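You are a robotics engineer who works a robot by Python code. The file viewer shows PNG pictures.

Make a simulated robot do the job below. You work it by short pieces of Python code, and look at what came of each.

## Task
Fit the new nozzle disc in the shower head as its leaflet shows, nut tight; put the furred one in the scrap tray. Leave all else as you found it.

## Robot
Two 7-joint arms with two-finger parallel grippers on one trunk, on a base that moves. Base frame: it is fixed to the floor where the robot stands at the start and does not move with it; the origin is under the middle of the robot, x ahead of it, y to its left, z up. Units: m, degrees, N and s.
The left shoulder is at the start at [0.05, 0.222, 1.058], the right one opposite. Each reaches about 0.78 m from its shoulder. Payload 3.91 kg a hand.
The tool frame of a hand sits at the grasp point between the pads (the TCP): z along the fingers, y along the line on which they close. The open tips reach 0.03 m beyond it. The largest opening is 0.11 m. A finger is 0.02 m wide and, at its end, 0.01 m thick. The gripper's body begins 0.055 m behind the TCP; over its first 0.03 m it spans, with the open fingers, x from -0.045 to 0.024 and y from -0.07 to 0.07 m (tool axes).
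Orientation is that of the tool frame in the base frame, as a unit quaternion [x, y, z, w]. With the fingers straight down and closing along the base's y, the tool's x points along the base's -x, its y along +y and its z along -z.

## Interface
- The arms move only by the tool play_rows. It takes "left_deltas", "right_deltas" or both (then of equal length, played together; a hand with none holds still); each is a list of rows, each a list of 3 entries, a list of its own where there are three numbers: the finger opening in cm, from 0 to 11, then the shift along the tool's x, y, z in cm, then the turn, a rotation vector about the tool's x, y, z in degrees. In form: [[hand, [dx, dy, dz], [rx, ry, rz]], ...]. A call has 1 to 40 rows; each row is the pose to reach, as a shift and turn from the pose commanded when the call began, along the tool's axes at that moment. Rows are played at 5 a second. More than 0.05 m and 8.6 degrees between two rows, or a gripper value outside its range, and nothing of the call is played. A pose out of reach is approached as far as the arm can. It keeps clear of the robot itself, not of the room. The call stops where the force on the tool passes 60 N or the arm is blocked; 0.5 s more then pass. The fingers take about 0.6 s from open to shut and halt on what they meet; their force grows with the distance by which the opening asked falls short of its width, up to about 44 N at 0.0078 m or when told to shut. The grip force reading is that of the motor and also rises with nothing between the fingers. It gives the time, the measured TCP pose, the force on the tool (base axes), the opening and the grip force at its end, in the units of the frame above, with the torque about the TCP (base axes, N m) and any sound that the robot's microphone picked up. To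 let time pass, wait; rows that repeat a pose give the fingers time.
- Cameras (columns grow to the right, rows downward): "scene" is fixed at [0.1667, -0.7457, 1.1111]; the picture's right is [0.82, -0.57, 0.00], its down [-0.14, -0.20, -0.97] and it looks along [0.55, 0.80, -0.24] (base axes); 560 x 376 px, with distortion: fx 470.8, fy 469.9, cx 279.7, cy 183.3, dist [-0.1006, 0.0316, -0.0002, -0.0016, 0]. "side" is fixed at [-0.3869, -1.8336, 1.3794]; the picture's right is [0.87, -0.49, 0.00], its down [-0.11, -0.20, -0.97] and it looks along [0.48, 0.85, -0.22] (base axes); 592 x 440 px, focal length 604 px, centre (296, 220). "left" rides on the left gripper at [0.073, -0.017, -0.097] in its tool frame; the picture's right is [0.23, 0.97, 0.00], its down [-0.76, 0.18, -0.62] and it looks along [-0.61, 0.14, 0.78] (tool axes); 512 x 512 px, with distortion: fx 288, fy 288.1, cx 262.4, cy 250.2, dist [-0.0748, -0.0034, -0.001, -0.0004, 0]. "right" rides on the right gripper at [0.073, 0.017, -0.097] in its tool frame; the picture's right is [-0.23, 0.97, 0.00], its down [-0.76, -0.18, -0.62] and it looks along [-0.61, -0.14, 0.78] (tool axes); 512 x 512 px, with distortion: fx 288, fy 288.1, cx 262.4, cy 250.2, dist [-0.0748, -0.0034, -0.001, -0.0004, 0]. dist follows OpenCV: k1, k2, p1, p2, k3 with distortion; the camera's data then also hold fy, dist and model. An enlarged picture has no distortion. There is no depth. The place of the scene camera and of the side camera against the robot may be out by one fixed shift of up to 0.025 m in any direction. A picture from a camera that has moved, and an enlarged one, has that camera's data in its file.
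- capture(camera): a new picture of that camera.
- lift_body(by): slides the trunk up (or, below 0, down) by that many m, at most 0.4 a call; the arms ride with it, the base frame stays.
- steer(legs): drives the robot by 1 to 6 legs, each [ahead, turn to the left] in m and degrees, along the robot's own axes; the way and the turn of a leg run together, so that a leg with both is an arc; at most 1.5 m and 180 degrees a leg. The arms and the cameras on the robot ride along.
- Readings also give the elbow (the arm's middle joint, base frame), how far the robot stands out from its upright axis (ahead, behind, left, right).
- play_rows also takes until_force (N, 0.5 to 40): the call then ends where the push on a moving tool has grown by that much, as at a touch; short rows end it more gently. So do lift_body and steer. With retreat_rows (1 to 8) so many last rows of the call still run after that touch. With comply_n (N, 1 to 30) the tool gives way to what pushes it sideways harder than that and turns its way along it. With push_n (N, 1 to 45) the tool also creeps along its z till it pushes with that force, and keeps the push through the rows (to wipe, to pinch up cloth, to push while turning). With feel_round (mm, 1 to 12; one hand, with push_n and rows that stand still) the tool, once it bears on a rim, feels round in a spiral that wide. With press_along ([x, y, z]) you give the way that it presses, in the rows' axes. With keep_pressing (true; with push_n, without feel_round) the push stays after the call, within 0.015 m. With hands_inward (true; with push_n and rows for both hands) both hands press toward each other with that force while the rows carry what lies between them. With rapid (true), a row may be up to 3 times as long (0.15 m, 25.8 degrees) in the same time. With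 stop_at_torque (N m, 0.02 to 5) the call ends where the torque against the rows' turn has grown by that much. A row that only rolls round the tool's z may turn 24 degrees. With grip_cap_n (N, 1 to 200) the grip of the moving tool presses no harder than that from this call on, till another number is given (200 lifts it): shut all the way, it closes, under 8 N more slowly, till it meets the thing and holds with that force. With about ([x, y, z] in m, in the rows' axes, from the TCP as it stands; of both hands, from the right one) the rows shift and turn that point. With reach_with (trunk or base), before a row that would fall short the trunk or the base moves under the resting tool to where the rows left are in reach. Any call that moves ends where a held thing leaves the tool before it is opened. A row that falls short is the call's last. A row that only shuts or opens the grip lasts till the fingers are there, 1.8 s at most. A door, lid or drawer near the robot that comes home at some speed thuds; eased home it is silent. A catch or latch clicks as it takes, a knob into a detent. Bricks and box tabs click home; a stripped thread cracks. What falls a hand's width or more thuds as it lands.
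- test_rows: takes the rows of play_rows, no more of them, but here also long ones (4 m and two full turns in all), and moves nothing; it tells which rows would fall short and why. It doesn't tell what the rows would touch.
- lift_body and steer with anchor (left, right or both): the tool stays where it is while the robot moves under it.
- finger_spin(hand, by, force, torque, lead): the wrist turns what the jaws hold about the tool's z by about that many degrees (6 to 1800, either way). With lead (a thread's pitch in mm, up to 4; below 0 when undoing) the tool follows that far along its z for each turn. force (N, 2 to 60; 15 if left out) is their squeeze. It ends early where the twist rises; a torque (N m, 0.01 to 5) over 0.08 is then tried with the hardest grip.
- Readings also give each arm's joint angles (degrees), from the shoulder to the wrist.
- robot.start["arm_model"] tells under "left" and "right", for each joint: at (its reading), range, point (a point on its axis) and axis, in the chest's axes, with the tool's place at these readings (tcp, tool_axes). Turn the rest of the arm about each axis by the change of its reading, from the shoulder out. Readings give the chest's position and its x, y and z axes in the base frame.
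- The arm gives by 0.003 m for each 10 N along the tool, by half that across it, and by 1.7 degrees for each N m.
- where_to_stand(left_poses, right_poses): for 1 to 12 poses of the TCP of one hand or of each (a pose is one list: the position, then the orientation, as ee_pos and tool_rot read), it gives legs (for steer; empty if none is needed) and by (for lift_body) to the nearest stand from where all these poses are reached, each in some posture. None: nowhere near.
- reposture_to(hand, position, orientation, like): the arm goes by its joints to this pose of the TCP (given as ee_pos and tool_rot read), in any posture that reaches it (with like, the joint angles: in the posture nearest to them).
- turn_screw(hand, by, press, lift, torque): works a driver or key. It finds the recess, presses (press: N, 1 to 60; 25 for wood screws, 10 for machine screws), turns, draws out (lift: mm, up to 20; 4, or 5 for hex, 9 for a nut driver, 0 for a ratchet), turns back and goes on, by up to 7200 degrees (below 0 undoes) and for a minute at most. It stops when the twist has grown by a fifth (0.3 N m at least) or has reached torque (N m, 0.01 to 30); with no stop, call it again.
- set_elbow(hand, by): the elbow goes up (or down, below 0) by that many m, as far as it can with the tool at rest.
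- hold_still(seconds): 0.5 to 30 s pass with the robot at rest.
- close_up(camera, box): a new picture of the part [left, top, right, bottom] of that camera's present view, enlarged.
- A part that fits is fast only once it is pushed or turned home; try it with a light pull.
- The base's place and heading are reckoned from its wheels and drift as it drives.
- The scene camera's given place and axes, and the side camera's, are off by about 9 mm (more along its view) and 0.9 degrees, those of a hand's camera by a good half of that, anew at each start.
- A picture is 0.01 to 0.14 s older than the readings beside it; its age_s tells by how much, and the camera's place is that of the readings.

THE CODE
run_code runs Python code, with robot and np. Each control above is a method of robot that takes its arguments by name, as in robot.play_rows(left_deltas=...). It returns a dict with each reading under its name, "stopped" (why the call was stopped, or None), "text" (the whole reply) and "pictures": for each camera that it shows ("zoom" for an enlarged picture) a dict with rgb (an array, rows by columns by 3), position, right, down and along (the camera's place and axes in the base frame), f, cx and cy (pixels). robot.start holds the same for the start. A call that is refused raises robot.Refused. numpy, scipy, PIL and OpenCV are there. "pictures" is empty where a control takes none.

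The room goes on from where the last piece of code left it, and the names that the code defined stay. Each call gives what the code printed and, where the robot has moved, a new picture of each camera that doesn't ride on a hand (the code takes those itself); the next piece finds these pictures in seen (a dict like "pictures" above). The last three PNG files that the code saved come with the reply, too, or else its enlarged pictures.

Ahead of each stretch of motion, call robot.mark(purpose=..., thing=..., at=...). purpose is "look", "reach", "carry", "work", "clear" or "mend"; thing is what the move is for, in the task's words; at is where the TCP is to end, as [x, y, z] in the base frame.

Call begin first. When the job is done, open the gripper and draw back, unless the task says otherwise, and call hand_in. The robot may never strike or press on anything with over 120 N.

Request:
begin()

```text
The code runs in /workdir/runs/start0.
time_s: 0.0
left_ee_pos: [0.4597, 0.0707, 0.9991]
left_tool_rot: [0.001, 1.0, 0.0, 0.0]
left_ft_force: [-0.3, -0.1, 0.3]
left_moment: [-0.03, -0.04, 0.01]
left_grip_width: 0.11
left_grasp_force: 0.0
left_joint angles: [113.1, 22.3, -97.7, 85.7, -68.9, 93.0, -117.5]
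left_elbow: [0.3087, 0.3178, 1.1683]
right_ee_pos: [0.3437, -0.3136, 0.9771]
right_tool_rot: [0.0, 1.0, 0.0, 0.0]
right_ft_force: [0.1, 0.0, 0.1]
right_moment: [0.03, -0.01, -0.02]
right_grip_width: 0.1101
right_grasp_force: 0.0
right_joint angles: [-15.1, 120.1, 23.8, 120.1, -61.6, 80.9, -142.0]
right_elbow: [0.1064, -0.4751, 1.204]
trunk travel left (down, up): [-0.3, 0.182]
robot x, y, heading: [-0.0017, -0.0015, -0.0]
stands out: [0.506, 0.293, 0.381, 0.55]
chest position: [-0.0002, 0.0002, 1.0584]
chest axes: [[1.0, 0.0, 0.0], [0.0, 1.0, 0.0], [0.0, 0.0, 1.0]]
at 0 s; pictures: scene, side
```

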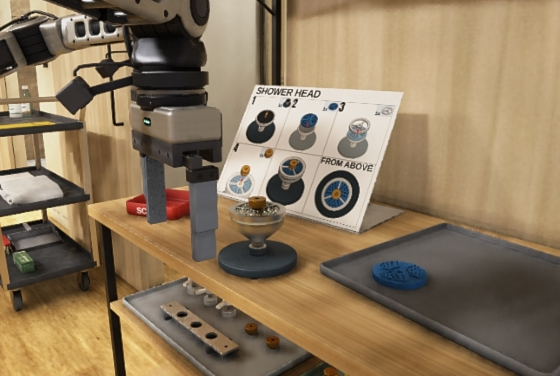

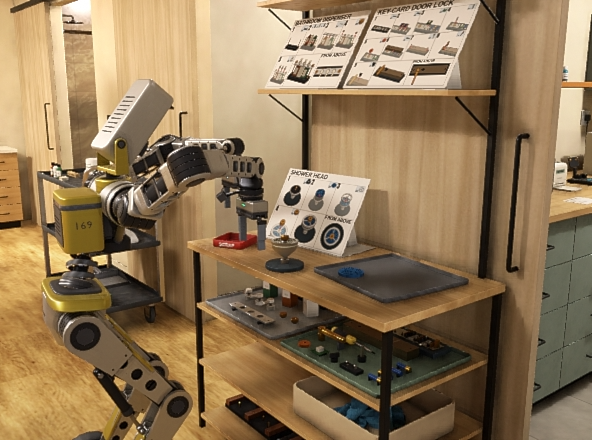

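```python
from PIL import Image
import cv2
def save(p,name):
    Image.fromarray(np.asarray(p['rgb']).astype(np.uint8)).save(name)
r=robot.close_up(camera='scene',box=[215,75,410,240]); save(r['pictures']['zoom'],'a.png')
print(r['text'])
r=robot.close_up(camera='scene',box=[205,180,310,285]); save(r['pictures']['zoom'],'b.png')
r=robot.close_up(camera='scene',box=[350,240,450,310]); save(r['pictures']['zoom'],'c.png')
print(robot.start.keys())
print(robot.start['arm_model'])
```

```text
2.24 times; it has an f, cx and cy of its own
dict_keys(['stopped', 'text', 'time_s', 'left_ee_pos', 'left_tool_rot', 'left_ft_force', 'left_moment', 'left_grip_width', 'left_grasp_force', 'left_joint angles', 'left_elbow', 'right_ee_pos', 'right_tool_rot', 'right_ft_force', 'right_moment', 'right_grip_width', 'right_grasp_force', 'right_joint angles', 'right_elbow', 'trunk travel left (down, up)', 'robot x, y, heading', 'stands out', 'chest position', 'chest axes', 'pictures', 'arm_model'])
{'left': {'at': [113.09, 22.29, -97.67, 85.73, -68.86, 92.96, -117.45], 'range': [[-66.0, 170.0], [-23.0, 147.0], [-147.0, 147.0], [2.0, 144.0], [-164.0, 164.0], [-115.0, 115.0], [-172.0, 172.0]], 'point': [[0.05, 0.1578, 0.0], [0.05, 0.2222, 0.0], [0.126, 0.2561, 0.0324], [0.3113, 0.3168, 0.1085], [0.3701, 0.244, 0.1205], [0.4602, 0.0705, 0.1306], [0.4602, 0.0705, 0.0756]], 'axis': [[0.0, -1.0, 0.0], [-0.3922, 0.0, 0.9199], [-0.8512, -0.3792, -0.3629], [0.3422, 0.1234, -0.9315], [-0.4604, 0.8862, -0.0517], [0.8874, 0.461, -0.0001], [0.0001, 0.0, 1.0]], 'slides': [False, False, False, False, False, False, False], 'tcp': [0.4602, 0.0705, -0.0594], 'tool_axes': [[-1.0, 0.0, 0.0001], [0.0, 1.0, 0.0], [-0.0001, 0.0, -1.0]]}, 'right': {'at': [-15.09, 120.13, 23.76, 120.11, -61.64, 80.89, -141.95], 'range':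 [[-66.0, 170.0], [-23.0, 147.0], [-147.0, 147.0], [2.0, 144.0], [-164.0, 164.0], [-115.0, 115.0], [-172.0, 172.0]], 'point': [[0.05, -0.1578, 0.0], [0.05, -0.2222, 0.0], [0.0617, -0.2995, 0.0433], [0.1084, -0.4756, 0.1462], [0.1921, -0.4324, 0.141], [0.3443, -0.3132, 0.11], [0.3443, -0.3132, 0.055]], 'axis': [[0.0, -1.0, 0.0], [-0.9655, 0.0, 0.2603], [0.1307, -0.8648, 0.4847], [-0.1829, 0.4595, 0.8691], [0.7774, 0.6088, -0.1582], [-0.6165, 0.7874, 0.0005], [-0.0002, 0.0004, -1.0]], 'slides': [False, False, False, False, False, False, False], 'tcp': [0.3443, -0.3131, -0.08], 'tool_axes': [[-1.0, -0.0002, 0.0002], [-0.0002, 1.0, 0.0004], [-0.0002, 0.0004, -1.0]]}}
at 0 s; pictures: a.png, b.png, c.png
```

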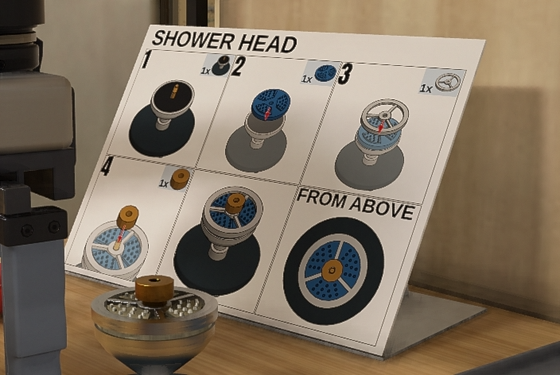

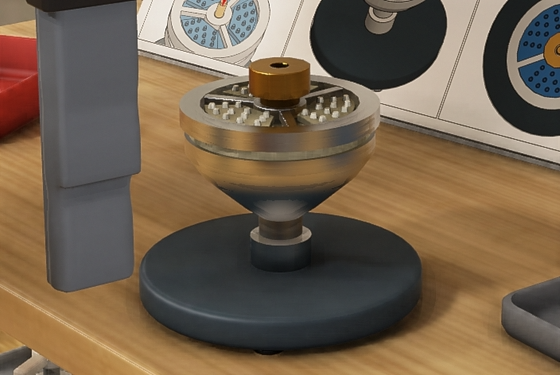

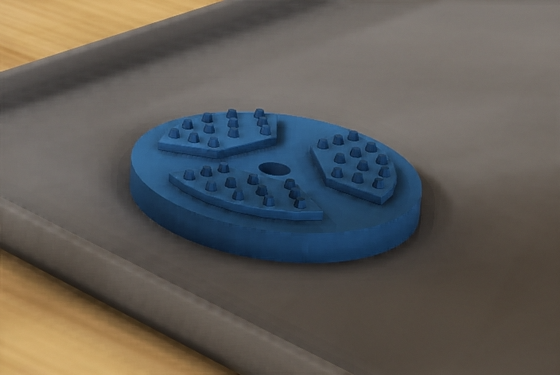

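```python
r=robot.close_up(camera='scene',box=[235,88,335,160]); save(r['pictures']['zoom'],'a.png')
r=robot.close_up(camera='scene',box=[300,88,400,160]); save(r['pictures']['zoom'],'b.png')
r=robot.close_up(camera='scene',box=[220,138,385,235]); save(r['pictures']['zoom'],'c.png')
```

```text
at 0 s; pictures: a.png, b.png, c.png
```

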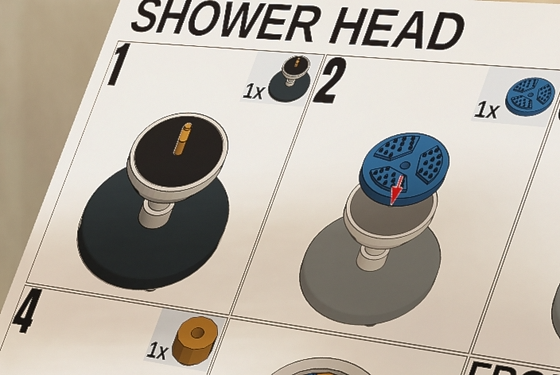

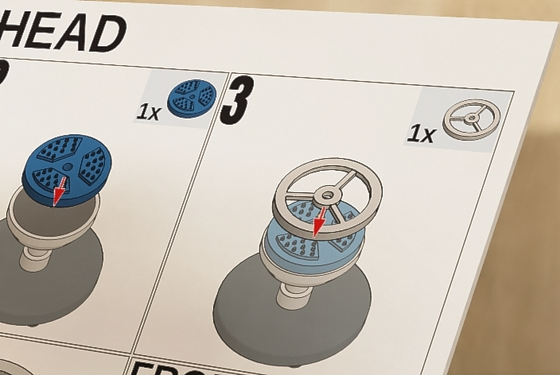

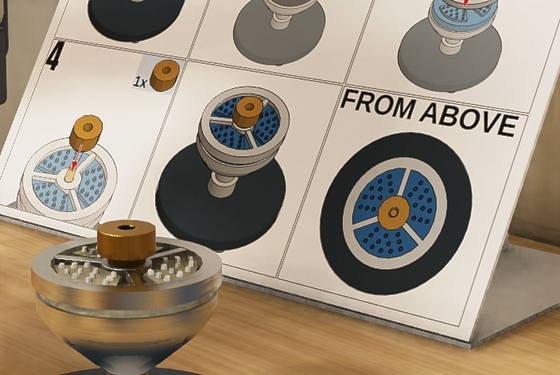

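```python
L0=robot.capture(camera='left')['pictures']['left']; save(L0,'a.png')
R0=robot.capture(camera='right')['pictures']['right']; save(R0,'b.png')
r=robot.close_up(camera='side',box=[200,200,400,320]); save(r['pictures']['zoom'],'c.png')
for p in (L0,R0,r['pictures']['zoom']): print({k:v for k,v in p.items() if k!='rgb'})
```

```text
{'position': array([0.3873, 0.0536, 1.0949]), 'right': array([-0.2271,  0.9739, -0.0014]), 'down': array([0.7613, 0.1785, 0.6234]), 'along': array([ 0.6073,  0.1404, -0.7819]), 'f': 288.0, 'cx': 262.4, 'cy': 250.2, 'fy': 288.1, 'dist': array([-0.0748, -0.0034, -0.001 , -0.0004,  0.    ]), 'model': 'radial', 'age_s': 0.133}
{'position': array([ 0.2713, -0.2948,  1.0738]), 'right': array([2.267e-01, 9.740e-01, 1.000e-04]), 'down': array([ 0.7612, -0.1772,  0.6239]), 'along': array([ 0.6077, -0.1414, -0.7815]), 'f': 288.0, 'cx': 262.4, 'cy': 250.2, 'fy': 288.1, 'dist': array([-0.0748, -0.0034, -0.001 , -0.0004,  0.    ]), 'model': 'radial', 'age_s': 0.127}
{'position': array([-0.3869, -1.8336,  1.3794]), 'right': array([ 0.8727, -0.4883,  0.    ]), 'down': array([-0.1094, -0.1956, -0.9746]), 'along': array([ 0.4759,  0.8505, -0.2241]), 'f': 1789.2, 'cx': 284.2, 'cy': 101.6, 'age_s': 0.124}
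at 0 s; pictures: a.png, b.png, c.png
```

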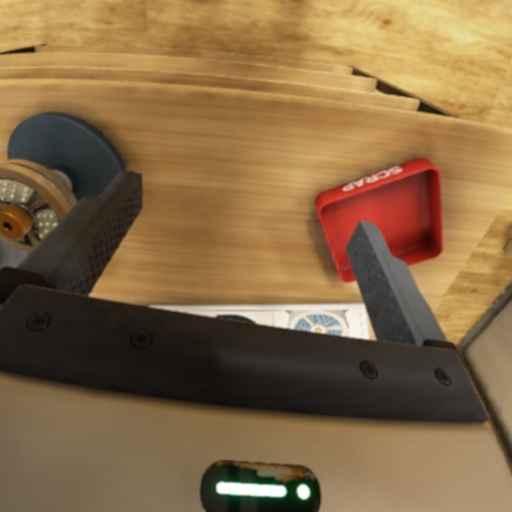

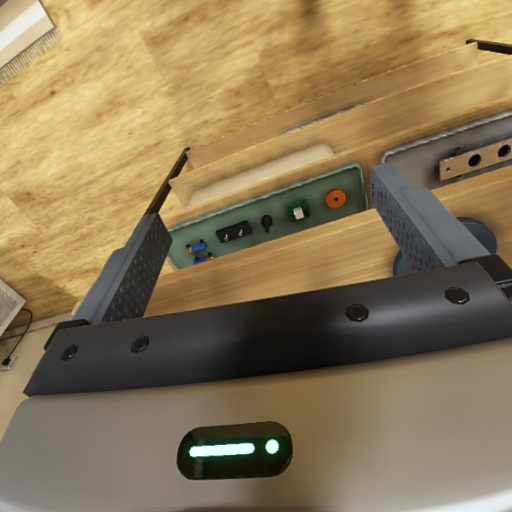

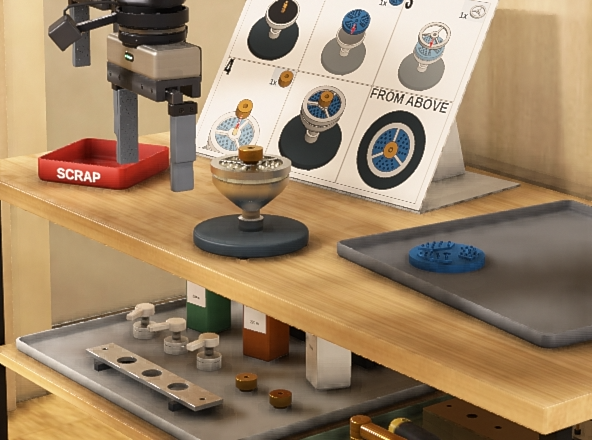

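```python
from scipy.spatial.transform import Rotation as Rot
def ray(p,u,v):
    f=p['f']; fy=p.get('fy',f)
    if p.get('dist') is not None:
        K=np.array([[f,0,p['cx']],[0,fy,p['cy']],[0,0,1.]])
        x,y=cv2.undistortPointsIter(np.array([[[u,v]]],float),K,np.array(p['dist'],float),None,None,(3,100,1e-9))[0,0]
    else: x,y=(u-p['cx'])/f,(v-p['cy'])/fy
    d=np.array(p['along'])+x*np.array(p['right'])+y*np.array(p['down'])
    return np.array(p['position'],float),d/np.linalg.norm(d)
def proj(p,X):
    X=np.atleast_2d(np.array(X,float))-p['position']
    z=X@p['along']; x=X@p['right']/z; y=X@p['down']/z
    if p.get('dist') is not None:
        k1,k2,p1,p2,k3=p['dist']; r2=x*x+y*y; s=1+k1*r2+k2*r2**2+k3*r2**3
        x,y=x*s+2*p1*x*y+p2*(r2+2*x*x), y*s+p1*(r2+2*y*y)+2*p2*x*y
    return np.stack([p['f']*x+p['cx'],p.get('fy',p['f'])*y+p['cy']],-1)
def tri(*rays):
    A=np.zeros((3,3));b=np.zeros(3)
    for o,d in rays:
        M=np.eye(3)-np.outer(d,d);A+=M;b+=M@o
    X=np.linalg.solve(A,b)
    return X,[float(np.linalg.norm(np.cross(X-o,d))) for o,d in rays]
def onz(p,u,v,z):
    o,d=ray(p,u,v); return o+d*(z-o[2])/d[2]
def zoom(cam,box,name=None):
    p=robot.close_up(camera=cam,box=box)['pictures']['zoom']
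    if name: save(p,name)
    return p
np.set_printoptions(precision=4,suppress=True)
ZS=zoom('scene',[210,185,304,285],'a.png')
ZD=zoom('side',[240,215,330,285],'b.png')
ZL=zoom('left',[0,105,160,265],'c.png')
for p in (ZS,ZD,ZL): print({k:v for k,v in p.items() if k!='rgb'},p['rgb'].shape)
```

```text
{'position': array([ 0.1667, -0.7457,  1.1111]), 'right': array([ 0.825 , -0.5652,  0.    ]), 'down': array([-0.136 , -0.1985, -0.9706]), 'along': array([ 0.5485,  0.8007, -0.2406]), 'f': 1753.4, 'cx': 364.8, 'cy': -6.6, 'age_s': 0.137} (375, 560, 3)
{'position': array([-0.3869, -1.8336,  1.3794]), 'right': array([ 0.8727, -0.4883,  0.    ]), 'down': array([-0.1094, -0.1956, -0.9746]), 'along': array([ 0.4759,  0.8505, -0.2241]), 'f': 3799.4, 'cx': 365.1, 'cy': 31.4, 'age_s': 0.124} (440, 592, 3)
{'position': array([0.3873, 0.0536, 1.0949]), 'right': array([-0.2271,  0.9739, -0.0014]), 'down': array([0.7613, 0.1785, 0.6234]), 'along': array([ 0.6073,  0.1404, -0.7819]), 'f': 777.3, 'cx': 791.0, 'cy': 452.1, 'age_s': 0.133} (512, 512, 3)
at 0 s; pictures: a.png, b.png, c.png
```

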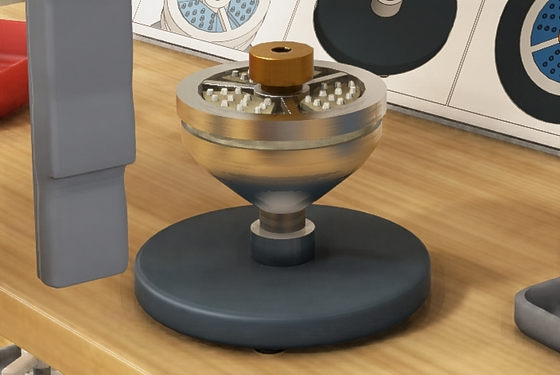

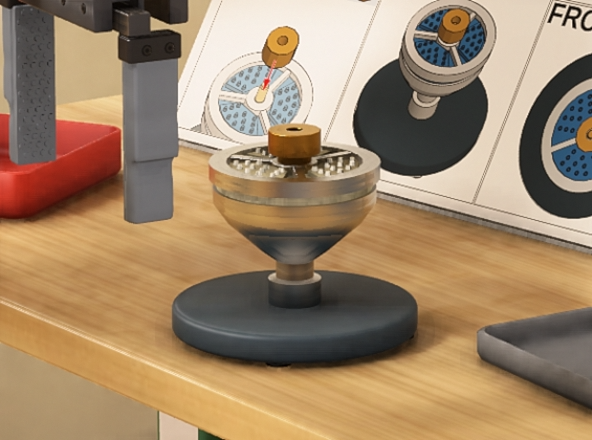

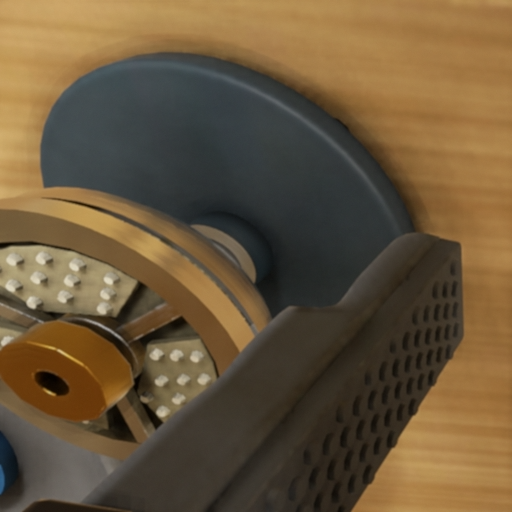

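```python
rs,rd,rl=ray(ZS,281.5,50),ray(ZD,294,129),ray(ZL,52,383)
print(tri(rs,rd,rl)); print(tri(rs,rl)); print(tri(rd,rl)); print(tri(rs,rd))
st=robot.start
S0=st['pictures']['scene'];D0=st['pictures']['side']
# finger tips of both hands
for nm in('left','right'):
    P=np.array(st[nm+'_ee_pos']);R=Rot.from_quat(st[nm+'_tool_rot']).as_matrix()
    for s in(-1,1):
        X=P+R@np.array([0,s*0.06,0.03])
        print(nm,s,X,proj(S0,X),proj(ZS,X),proj(ZD,X),proj(D0,X))
Z=zoom('scene',[120,130,240,270],'a.png')
for nm in('left','right'):
    P=np.array(st[nm+'_ee_pos']);R=Rot.from_quat(st[nm+'_tool_rot']).as_matrix()
    for s in(-1,1):
        print(nm,s,[proj(Z,P+R@np.array([x,s*y,0.03]))[0] for x in(-.01,.01) for y in (.055,.065)])
```

```text
(array([ 0.5446, -0.1222,  0.898 ]), [0.00855439889613182, 0.024043207113615243, 0.015531051948165323])
(array([ 0.5521, -0.1231,  0.9074]), [0.0035162370176651274, 0.0035162370176650215])
(array([ 0.5424, -0.1221,  0.8942]), [0.019775965491769007, 0.01977596549176899])
(array([ 0.4757, -0.2322,  0.9268]), [0.015746192018942784, 0.015746192018942742])
left -1 [0.4596 0.0107 0.9691] [[170.866  152.8317]] [[ -42.3935 -120.8383]] [[ 67.0782 -67.0606]] [[248.5914 204.3371]]
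left 1 [0.4598 0.1307 0.9691] [[147.5347 143.764 ]] [[-130.9394 -155.2227]] [[ -21.2985 -103.6422]] [[234.5326 198.5178]]
right -1 [ 0.3437 -0.3736  0.9471] [[210.269  249.2859]] [[105.3679 240.5584]] [[195.3891 157.1587]] [[269.0028 240.0054]]
right 1 [ 0.3437 -0.2536  0.9471] [[163.1047 216.2458]] [[-71.7921 117.0793]] [[ 80.5862 100.1152]] [[250.7402 230.9311]]
left -1 [array([268.9687,  58.8963]), array([274.9393,  61.1426]), array([239.4522,  61.9726]), array([245.2061,  64.2812])]
left 1 [array([210.3277,  36.8336]), array([205.5627,  35.0409]), array([183.0225,  39.3321]), array([178.4438,  37.4951])]
right -1 [array([381.1834, 307.601 ]), array([394.2808, 316.2951]), array([329.6051, 319.5951]), array([342.0689, 328.7396])]
right 1 [array([263.1296, 229.2373]), array([254.3068, 223.3808]), array([217.7842, 237.5543]), array([209.4647, 231.4505])]
at 0 s; pictures: a.png
```

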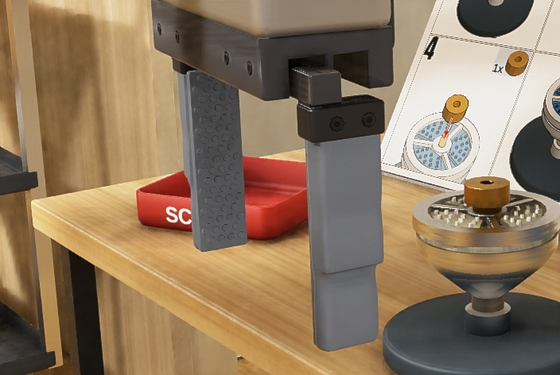

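```python
from PIL import ImageDraw
def overlay(p,pts,name,lines=(),scale=1,col=(0,255,0)):
    im=Image.fromarray(np.asarray(p['rgb']).astype(np.uint8))
    if scale!=1: im=im.resize((im.width*scale,im.height*scale),Image.LANCZOS)
    d=ImageDraw.Draw(im)
    if len(pts):
        for u,v in (proj(p,pts)+0.5)*scale-0.5:
            d.ellipse([u-1.5,v-1.5,u+1.5,v+1.5],fill=col)
    for L in lines:
        q=(proj(p,L)+0.5)*scale-0.5
        d.line([tuple(a) for a in q],fill=col,width=1)
    im.save(name)
def pose(st,nm):
    return np.array(st[nm+'_ee_pos']),Rot.from_quat(st[nm+'_tool_rot']).as_matrix()
def tips(st,nm):
    P,R=pose(st,nm); w=st[nm+'_grip_width']/2
    return np.array([P+R@np.array([x,s*y,0.03]) for s in(-1,1) for x in(-.01,.01) for y in (w,w+.01)])
overlay(L0,tips(st,'left'),'a.png',scale=2)
overlay(R0,tips(st,'right'),'b.png',scale=2)
print(proj(L0,tips(st,'left'))*2,proj(R0,tips(st,'right'))*2)
Z2=zoom('side',[225,195,325,275]); overlay(Z2,np.vstack([tips(st,'left'),tips(st,'right')]),'c.png',scale=2)
```

```text
[[304.2708 410.6081]
 [264.2667 402.9314]
 [304.6619 336.7981]
 [261.2431 328.1255]
 [710.7779 490.4561]
 [743.1788 496.9602]
 [743.1505 430.5077]
 [777.5336 438.314 ]] [[334.0262 488.7316]
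 [301.8192 495.1185]
 [301.6336 428.9998]
 [267.4695 436.6675]
 [738.0238 410.3901]
 [777.7313 402.8728]
 [737.2083 337.0361]
 [780.2908 328.5393]]
at 0 s; pictures: a.png, b.png, c.png
```

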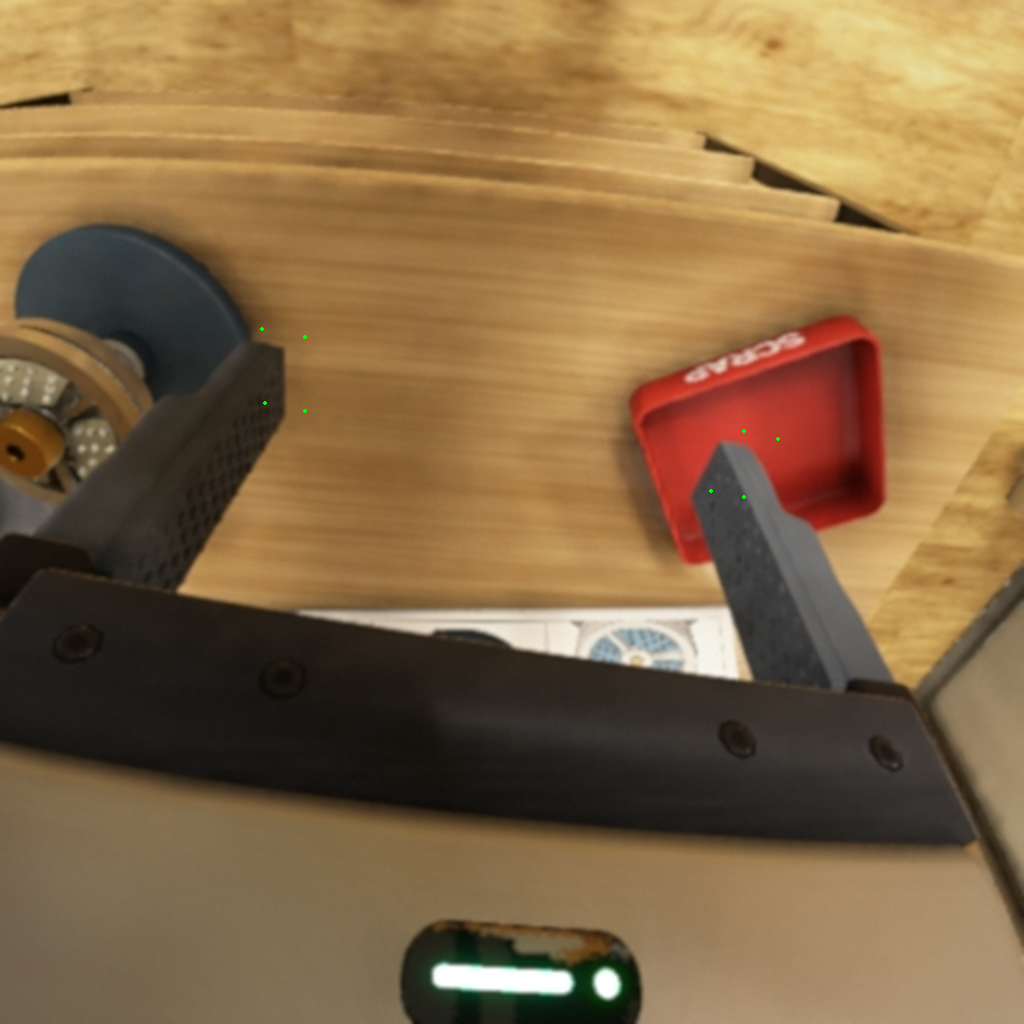

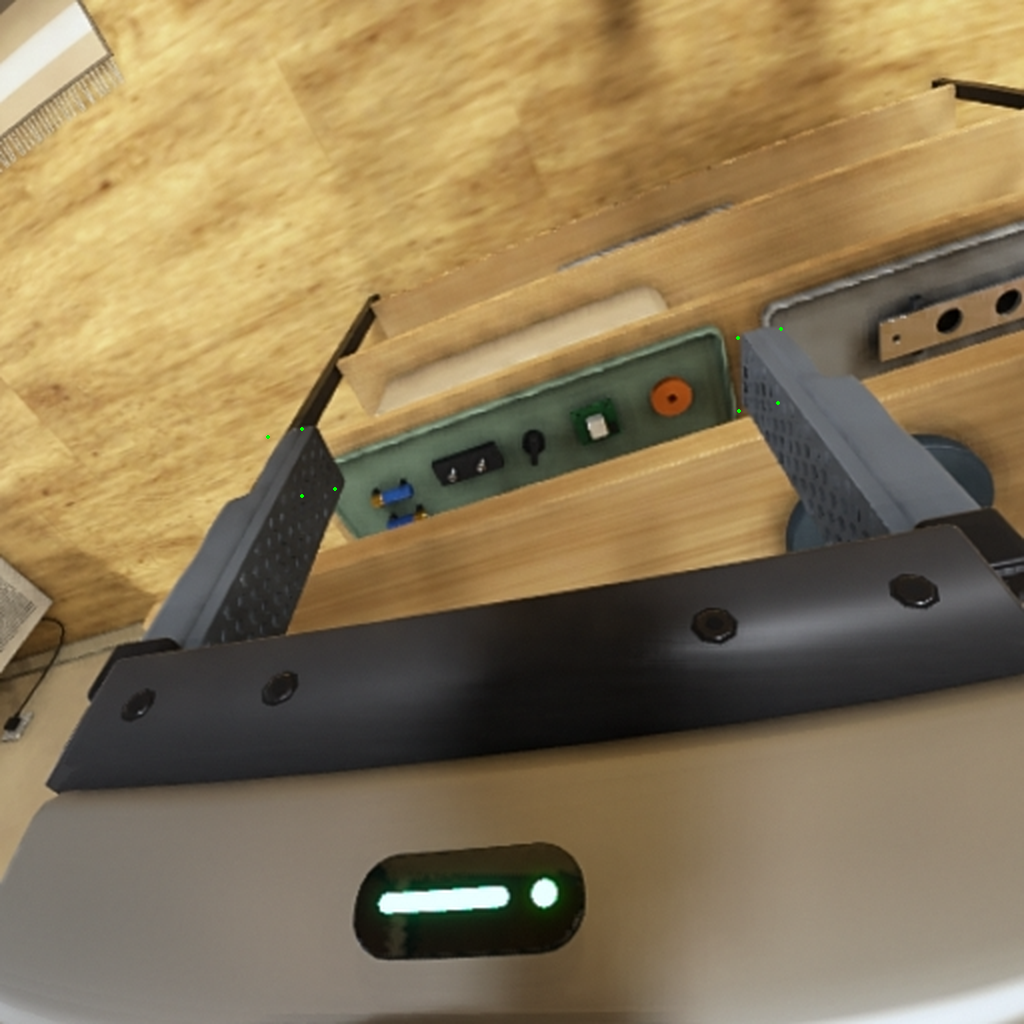

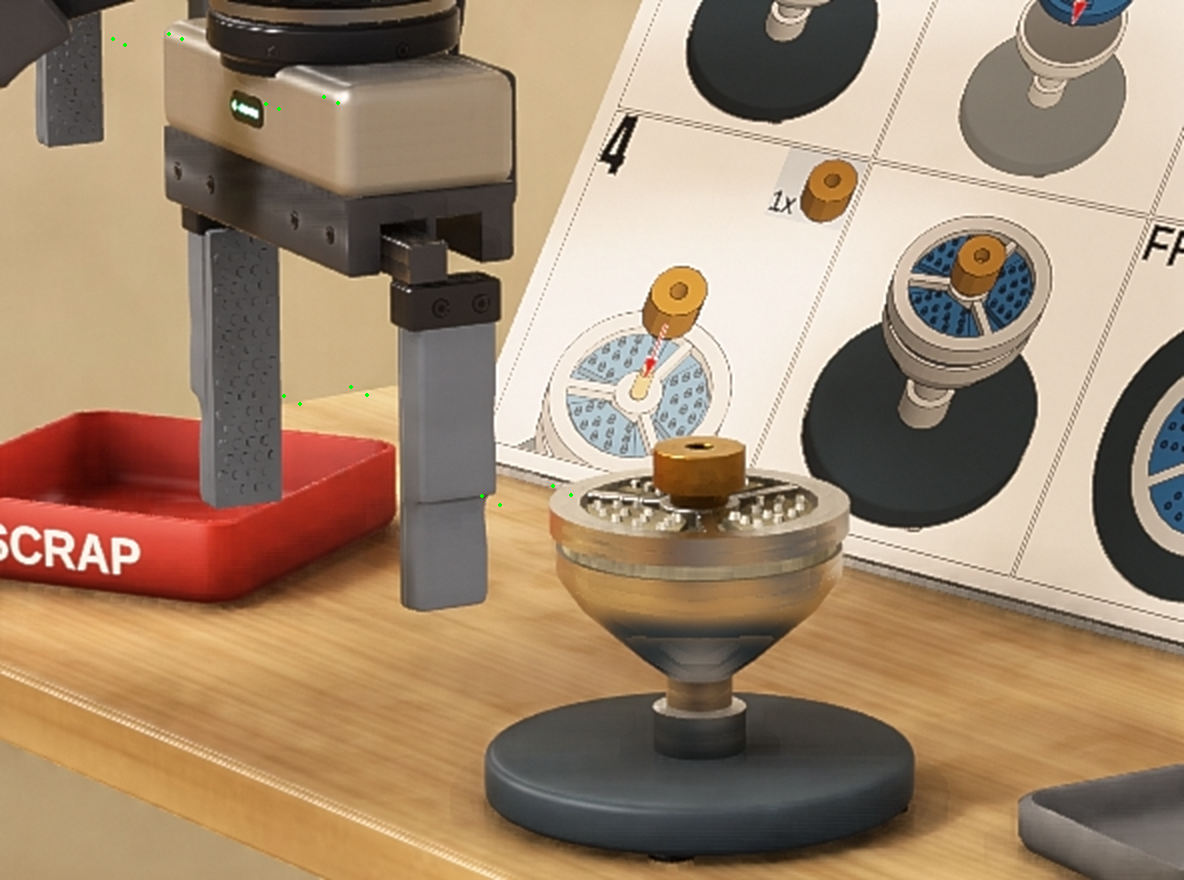

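```python
def grid(p,name,step=50,scale=1):
    im=Image.fromarray(np.asarray(p['rgb']).astype(np.uint8))
    if scale!=1: im=im.resize((im.width*scale,im.height*scale),Image.LANCZOS)
    im.save(name)
RA=zoom('right',[120,190,200,270]); RB=zoom('right',[345,145,425,225])
LA=zoom('left',[95,150,175,230]); LB=zoom('left',[325,200,405,280])
Image.fromarray(np.hstack([RA['rgb'],RB['rgb']]).astype(np.uint8)).save('a.png')
Image.fromarray(np.hstack([LA['rgb'],LB['rgb']]).astype(np.uint8)).save('b.png')
SA=zoom('scene',[135,200,230,268]); grid(SA,'c.png',scale=2)
print(proj(RA,tips(st,'right'))[:4],proj(RB,tips(st,'right'))[4:]+[512,0])
print(proj(LA,tips(st,'left'))[:4],proj(LB,tips(st,'left'))[4:]+[512,0])
print(proj(SA,tips(st,'right'))*2)
```

```text
[[305.0204 347.0786]
 [202.5733 366.9835]
 [201.3036 160.3216]
 [ 91.4739 183.6273]] [[659.733  385.4807]
 [783.6656 361.4013]
 [660.0299 161.7356]
 [795.5171 132.9855]]
[[370.6305 355.7233]
 [245.7021 331.1411]
 [368.9809 130.5315]
 [232.3188 101.1807]] [[702.3864 288.9745]
 [805.3563 309.2358]
 [805.9159 101.7971]
 [916.3485 125.5146]]
[[ 946.9042  496.8832]
 [1000.7885  532.6514]
 [ 734.7317  546.2282]
 [ 786.0092  583.8495]
 [ 460.8585  174.2475]
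 [ 424.5729  150.1611]
 [ 274.3473  208.4531]
 [ 240.1317  183.3498]]
at 0 s; pictures: a.png, b.png, c.png
```

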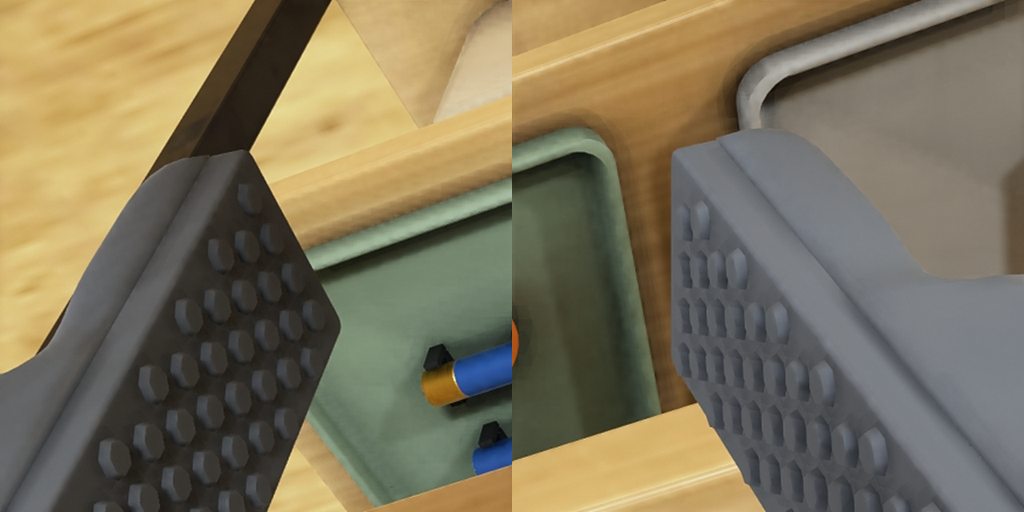

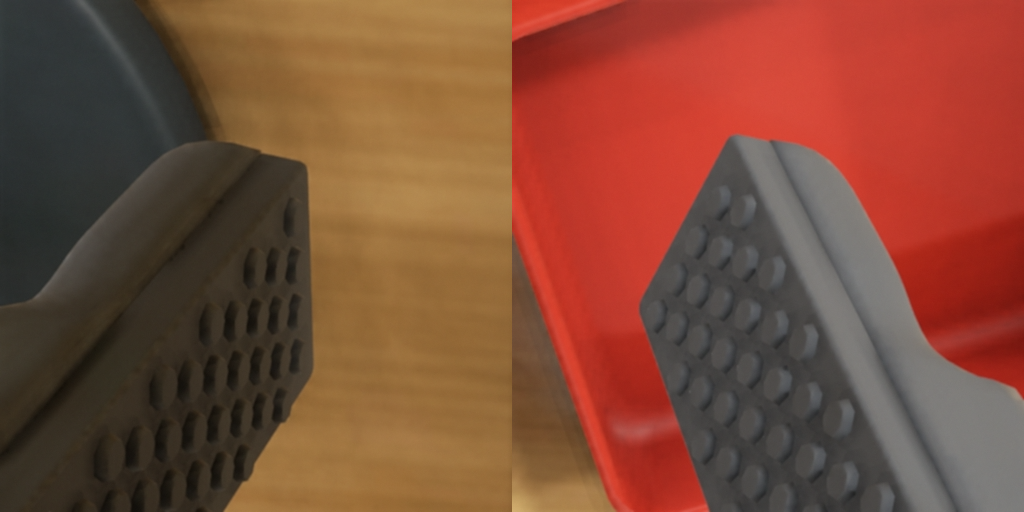

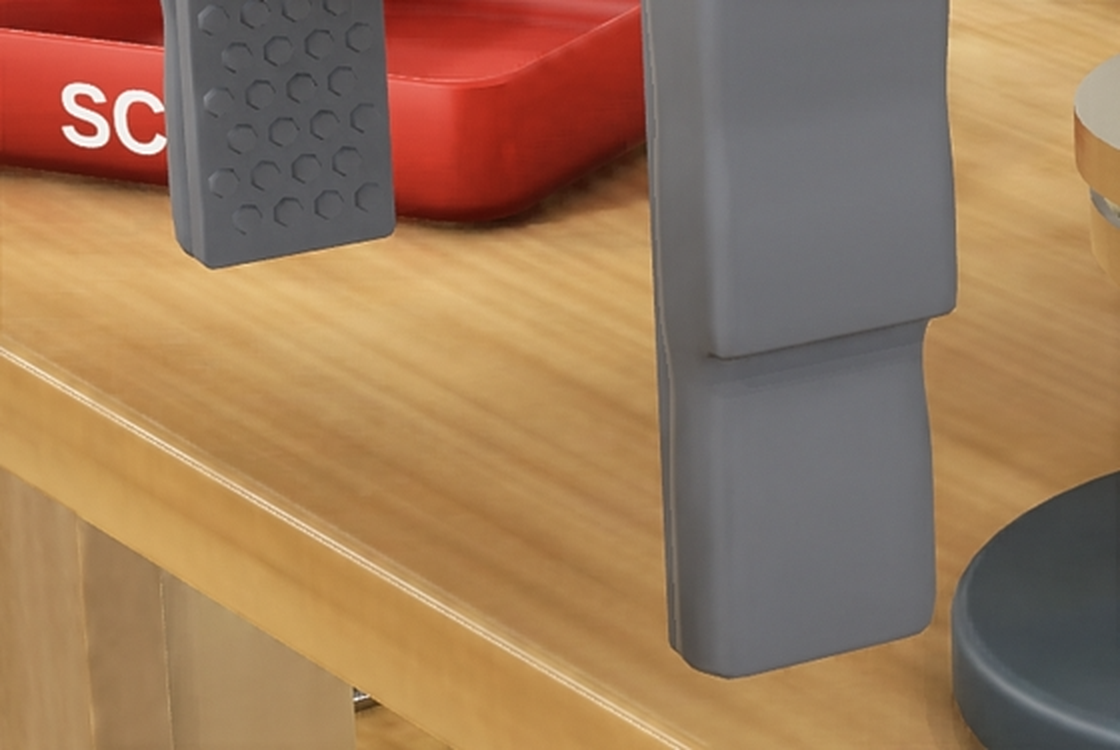

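```python
from scipy.optimize import least_squares
CAMS=['scene','side','left','right']
ERR={c:np.zeros(6) for c in CAMS}
def cor(p,cam,e=None):
    e=ERR[cam] if e is None else e
    A=np.array([p['right'],p['down'],p['along']],float).T
    U,_,Vt=np.linalg.svd(A);A=U@Vt
    q=dict(p); q['position']=np.array(p['position'])+A@e[:3]
    B=A@Rot.from_rotvec(e[3:]).as_matrix()
    q['right'],q['down'],q['along']=B[:,0],B[:,1],B[:,2]
    return q
def tp(st,nm,s,x,dy=0,z=0.03):
    P,R=pose(st,nm); return P+R@np.array([x,s*(st[nm+'_grip_width']/2+dy),z])
OBS=[]  # (cam, picture, point or name, u, v, sigma px)
def h(u,v): return ((u+.5)/2-.5,(v+.5)/2-.5)
OBS+=[('right',RA,tp(st,'right',-1,-.01),342,327,3),('right',RA,tp(st,'right',-1,.01),249,149,3),
      ('right',RB,tp(st,'right',1,-.01),160,366,3),('right',RB,tp(st,'right',1,.01),160,151,3),
      ('left',LA,tp(st,'left',-1,-.01),314,372,3),('left',LA,tp(st,'left',-1,.01),307,163,3),
      ('left',LB,tp(st,'left',1,-.01),126,308,3),('left',LB,tp(st,'left',1,.01),221,134,3),
      ('scene',SA,tp(st,'right',1,.01),*h(208,270),2),('scene',SA,tp(st,'right',1,-.01),*h(396,237),2),('scene',SA,tp(st,'right',-1,.01),*h(669,646),2),
      ('side',Z2,tp(st,'right',1,.01),*h(216,508),1.5),('side',Z2,tp(st,'right',1,-.01),*h(283,502),1.5),('side',Z2,tp(st,'right',-1,.01),*h(402,603),1.5),
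      ('side',Z2,tp(st,'left',1,.01),*h(48,147),1.5),('side',Z2,tp(st,'left',1,-.01),*h(104,142),1.5),
      ('scene',ZS,'nut0',281.5,50,1),('side',ZD,'nut0',294,129,1),('left',ZL,'nut0',52,383,1.5)]
PTS={'nut0':np.array([.55,-.12,.9])}
def BA(verbose=True):
    names=list(PTS)
    def un(x):
        return {c:x[3+6*i:9+6*i] for i,c in enumerate(CAMS)},{n:x[27+3*i:30+3*i] for i,n in enumerate(names)}
    def f(x,split=False):
        E,Pn=un(x); out=[]
        for cam,p,X,u,v,s in OBS:
            X=Pn[X] if isinstance(X,str) else X
            out+=list((proj(cor(p,cam,E[cam]),X)[0]-[u,v])/s)
        n=len(out)
        out+=list(x[:3]/.014)
        for c,p in(('scene',S0),('side',D0)):
            A=np.array([p['right'],p['down'],p['along']])
            out+=list((E[c][:3]-A@x[:3])/[.005,.005,.008])+list(E[c][3:]/np.radians(.55))
        for c in('left','right'): out+=list(E[c][:3]/[.003,.003,.004])+list(E[c][3:]/np.radians(.35))
        return np.array(out)
    x0=np.concatenate([np.zeros(3)]+[ERR[c] for c in CAMS]+[PTS[n] for n in names])
    s=least_squares(f,x0,x_scale=.001)
    E,Pn=un(s.x); C=np.linalg.pinv(s.jac.T@s.jac); sd=np.sqrt(np.diag(C))
    for c in CAMS: ERR[c]=E[c].copy()
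    for n in names: PTS[n]=Pn[n].copy()
    if verbose:
        print('shift',s.x[:3])
        for c in CAMS: print(c,E[c][:3]*1000,np.degrees(E[c][3:]))
        for i,n in enumerate(names): print(n,Pn[n],sd[27+3*i:30+3*i]*1000)
        print(np.round(s.fun[:2*len(OBS)].reshape(-1,2),1).tolist())
BA()
```

```text
shift [0.0117 0.0085 0.0028]
scene [ 2.7859 -7.9034 17.2286] [-0.2905 -0.0575 -0.153 ]
side [ 8.7575 -4.3641 10.8879] [0.7406 0.3998 0.2698]
left [ 5.3968 -2.5051 -1.7085] [-0.2466  0.0222 -0.2804]
right [-2.2256  1.5777 -3.7032] [-0.1021 -0.0757  0.1797]
nut0 [ 0.5542 -0.1211  0.9084] [0.8585 1.1229 0.9496]
[[1.1, 0.8], [-0.9, -1.0], [-0.2, 0.8], [0.0, -0.5], [0.2, 1.9], [0.4, -1.7], [-0.8, 1.3], [0.3, -1.4], [-0.6, 0.6], [0.9, -0.3], [-0.2, -0.3], [0.4, 0.7], [0.9, -0.4], [-0.7, 0.0], [-0.4, -0.2], [-0.0, -0.5], [-0.1, 0.0], [-0.1, 0.2], [-0.1, 0.2]]
at 0 s; pictures: none, as the robot has not moved
```

```python
def circ(c,r,z,n=72):
    a=np.linspace(0,2*np.pi,n+1); return np.stack([c[0]+r*np.cos(a),c[1]+r*np.sin(a),np.full(n+1,z)],1)
H=PTS['nut0'][:2].copy()
ZH=zoom('scene',[222,188,294,240]); grid(ZH,'a.png',scale=2)
ZB=zoom('scene',[212,225,304,285]); grid(ZB,'b.png',scale=2)
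ZN=zoom('scene',[364,250,436,298]); grid(ZN,'c.png',scale=2)
def prof(p,cam,u,v,H):
    # silhouette point -> (radius, z)
    o,d=ray(cor(p,cam),u,v); t=((H-o[:2])@d[:2])/(d[:2]@d[:2]); X=o+t*d
    return np.linalg.norm(X[:2]-H),X[2]
def front(p,cam,u,v,H,r):
    o,d=ray(cor(p,cam),u,v); a=d[:2]@d[:2]; b=2*d[:2]@(o[:2]-H); c=(o[:2]-H)@(o[:2]-H)-r*r
    t=(-b-np.sqrt(b*b-4*a*c))/(2*a); return o+t*d
```

```text
at 0 s; pictures: a.png, b.png, c.png
```

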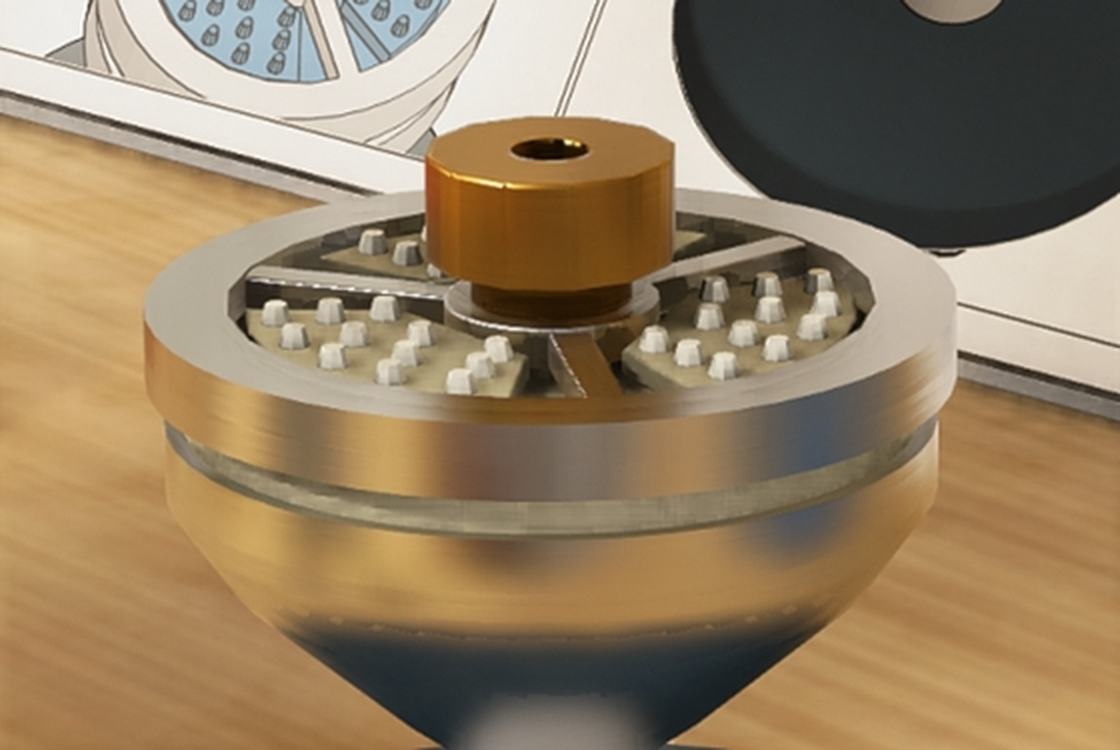

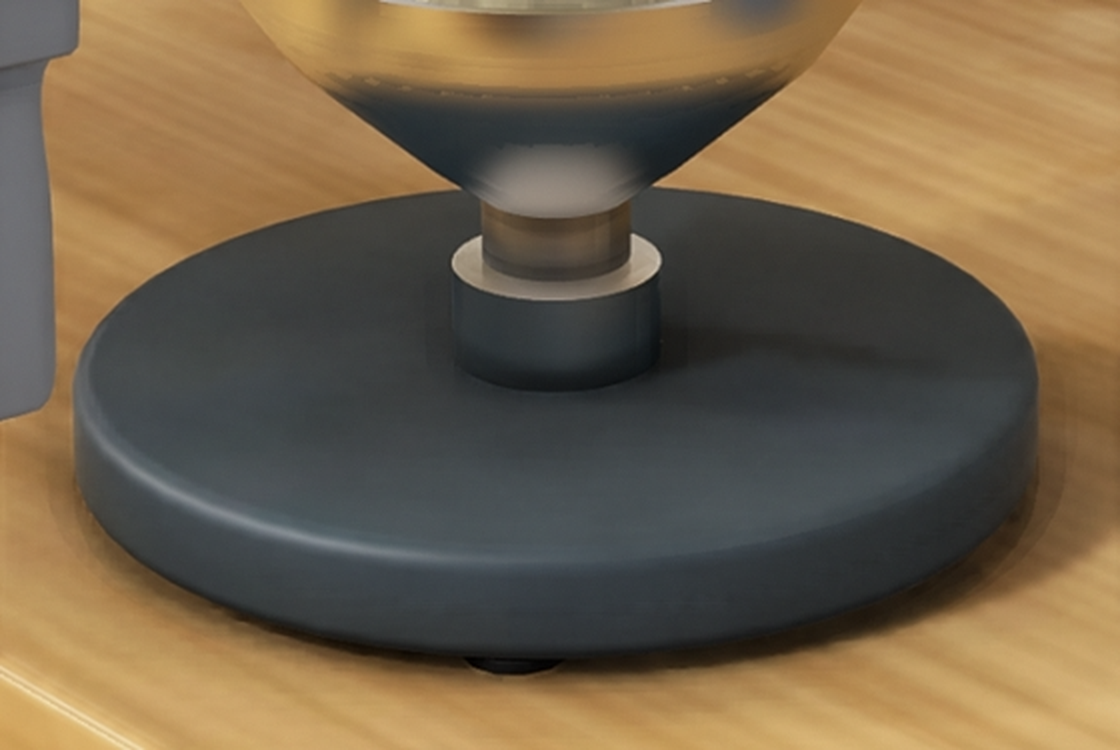

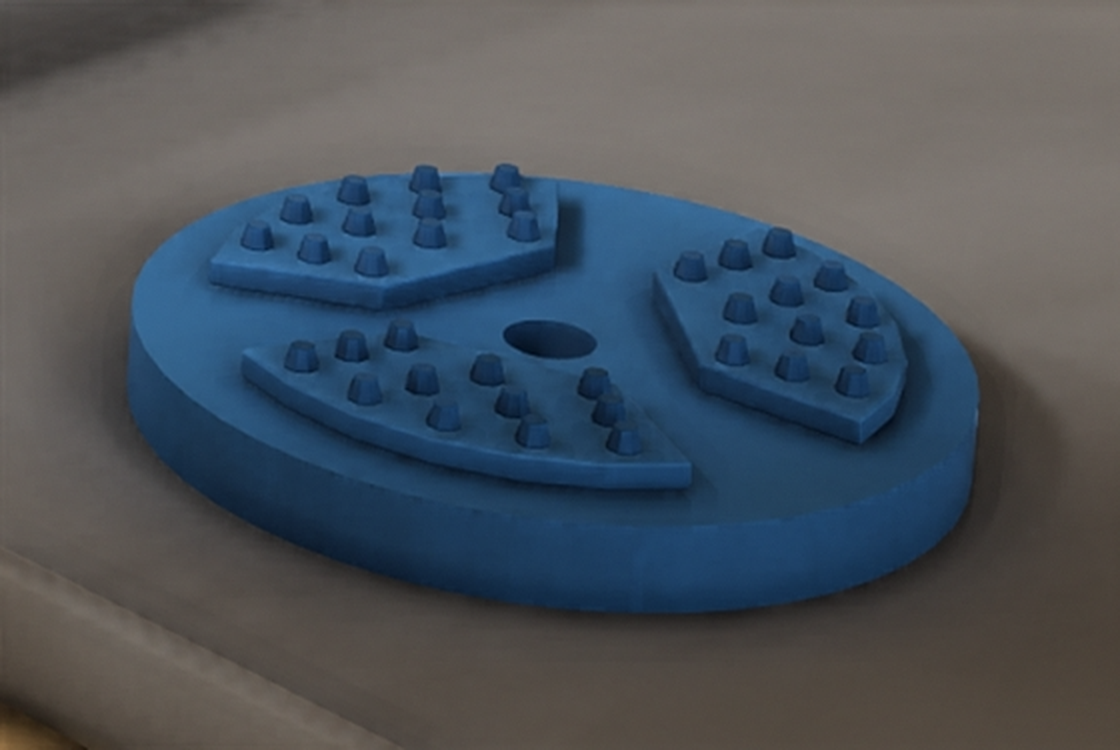

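```python
for nm,p,uv in [('nutL',ZH,(425,200)),('nutR',ZH,(675,200)),('ringL',ZH,(144,340)),('ringR',ZH,(957,340)),('bodyL',ZH,(165,470)),('bodyR',ZH,(938,470)),('hubL',ZH,(444,303)),('hubR',ZH,(660,298)),('holeL',ZH,(511,150)),('holeR',ZH,(589,148)),('inL',ZH,(228,305)),('inR',ZH,(875,297)),
   ('neckL',ZB,(482,240)),('neckR',ZB,(631,240)),('colL',ZB,(453,300)),('colR',ZB,(661,300)),('baseL',ZB,(75,440)),('baseR',ZB,(1038,420)),('cone',ZH,(165,497)),('cone2',ZH,(280,625))]:
    print(nm,np.array(prof(p,'scene',*h(*uv),H))*1000)
for nm,p,uv,r_ in [('nut top',ZH,(550,186),.0125),('nut bot',ZH,(550,290),.0125),('ring top',ZH,(552,423),.0415),('ring bot',ZH,(552,501),.0415),('body top',ZH,(552,540),.0395),('hubtop',ZH,(552,330),.011),
   ('neck top',ZB,(556,218),.01),('col top',ZB,(556,299),.014),('col bot',ZB,(556,390),.014),('base top',ZB,(556,563),.065),('base bot',ZB,(556,657),.065),('foot',ZB,(512,674),.06)]:
    print(nm,front(p,'scene',*h(*uv),H,r_))
ZN2=zoom('side',[325,255,385,295],'a.png')
ZT=zoom('left',[300,145,460,305],'b.png')
ZT2=zoom('side',[205,222,275,262],'c.png')
```

```text
nutL [ 13.9023 903.0908]
nutR [ 13.6307 902.7552]
ringL [ 45.0328 888.1615]
ringR [ 44.8204 886.971 ]
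bodyL [ 43.0841 872.9849]
bodyR [ 42.7871 871.7544]
hubL [ 11.9706 891.1768]
hubR [ 11.9155 891.4477]
holeL [  4.3816 908.6372]
holeR [  4.1958 908.7653]
inL [ 35.7414 891.7462]
inR [ 35.721  891.7508]
neckL [ 10.1957 831.5114]
neckR [  9.7383 831.1684]
colL [ 14.1847 823.0479]
colR [ 13.7169 822.5512]
baseL [ 64.9639 806.2299]
baseR [ 64.5112 806.6524]
cone [ 43.1572 869.8392]
cone2 [ 30.7482 854.1604]
nut top [ 0.5476 -0.1317  0.9081]
nut bot [ 0.5475 -0.1316  0.8963]
ring top [ 0.5324 -0.1564  0.8908]
ring bot [ 0.5323 -0.1564  0.8821]
body top [ 0.5333 -0.1546  0.8771]
hubtop [ 0.5484 -0.1304  0.8913]
neck top [ 0.5488 -0.1295  0.8383]
col top [ 0.5466 -0.1328  0.8285]
col bot [ 0.5465 -0.1328  0.8157]
base top [ 0.5197 -0.1762  0.8144]
base bot [ 0.5196 -0.1761  0.8018]
foot [ 0.5176 -0.1687  0.797 ]
at 0 s; pictures: a.png, b.png, c.png
```

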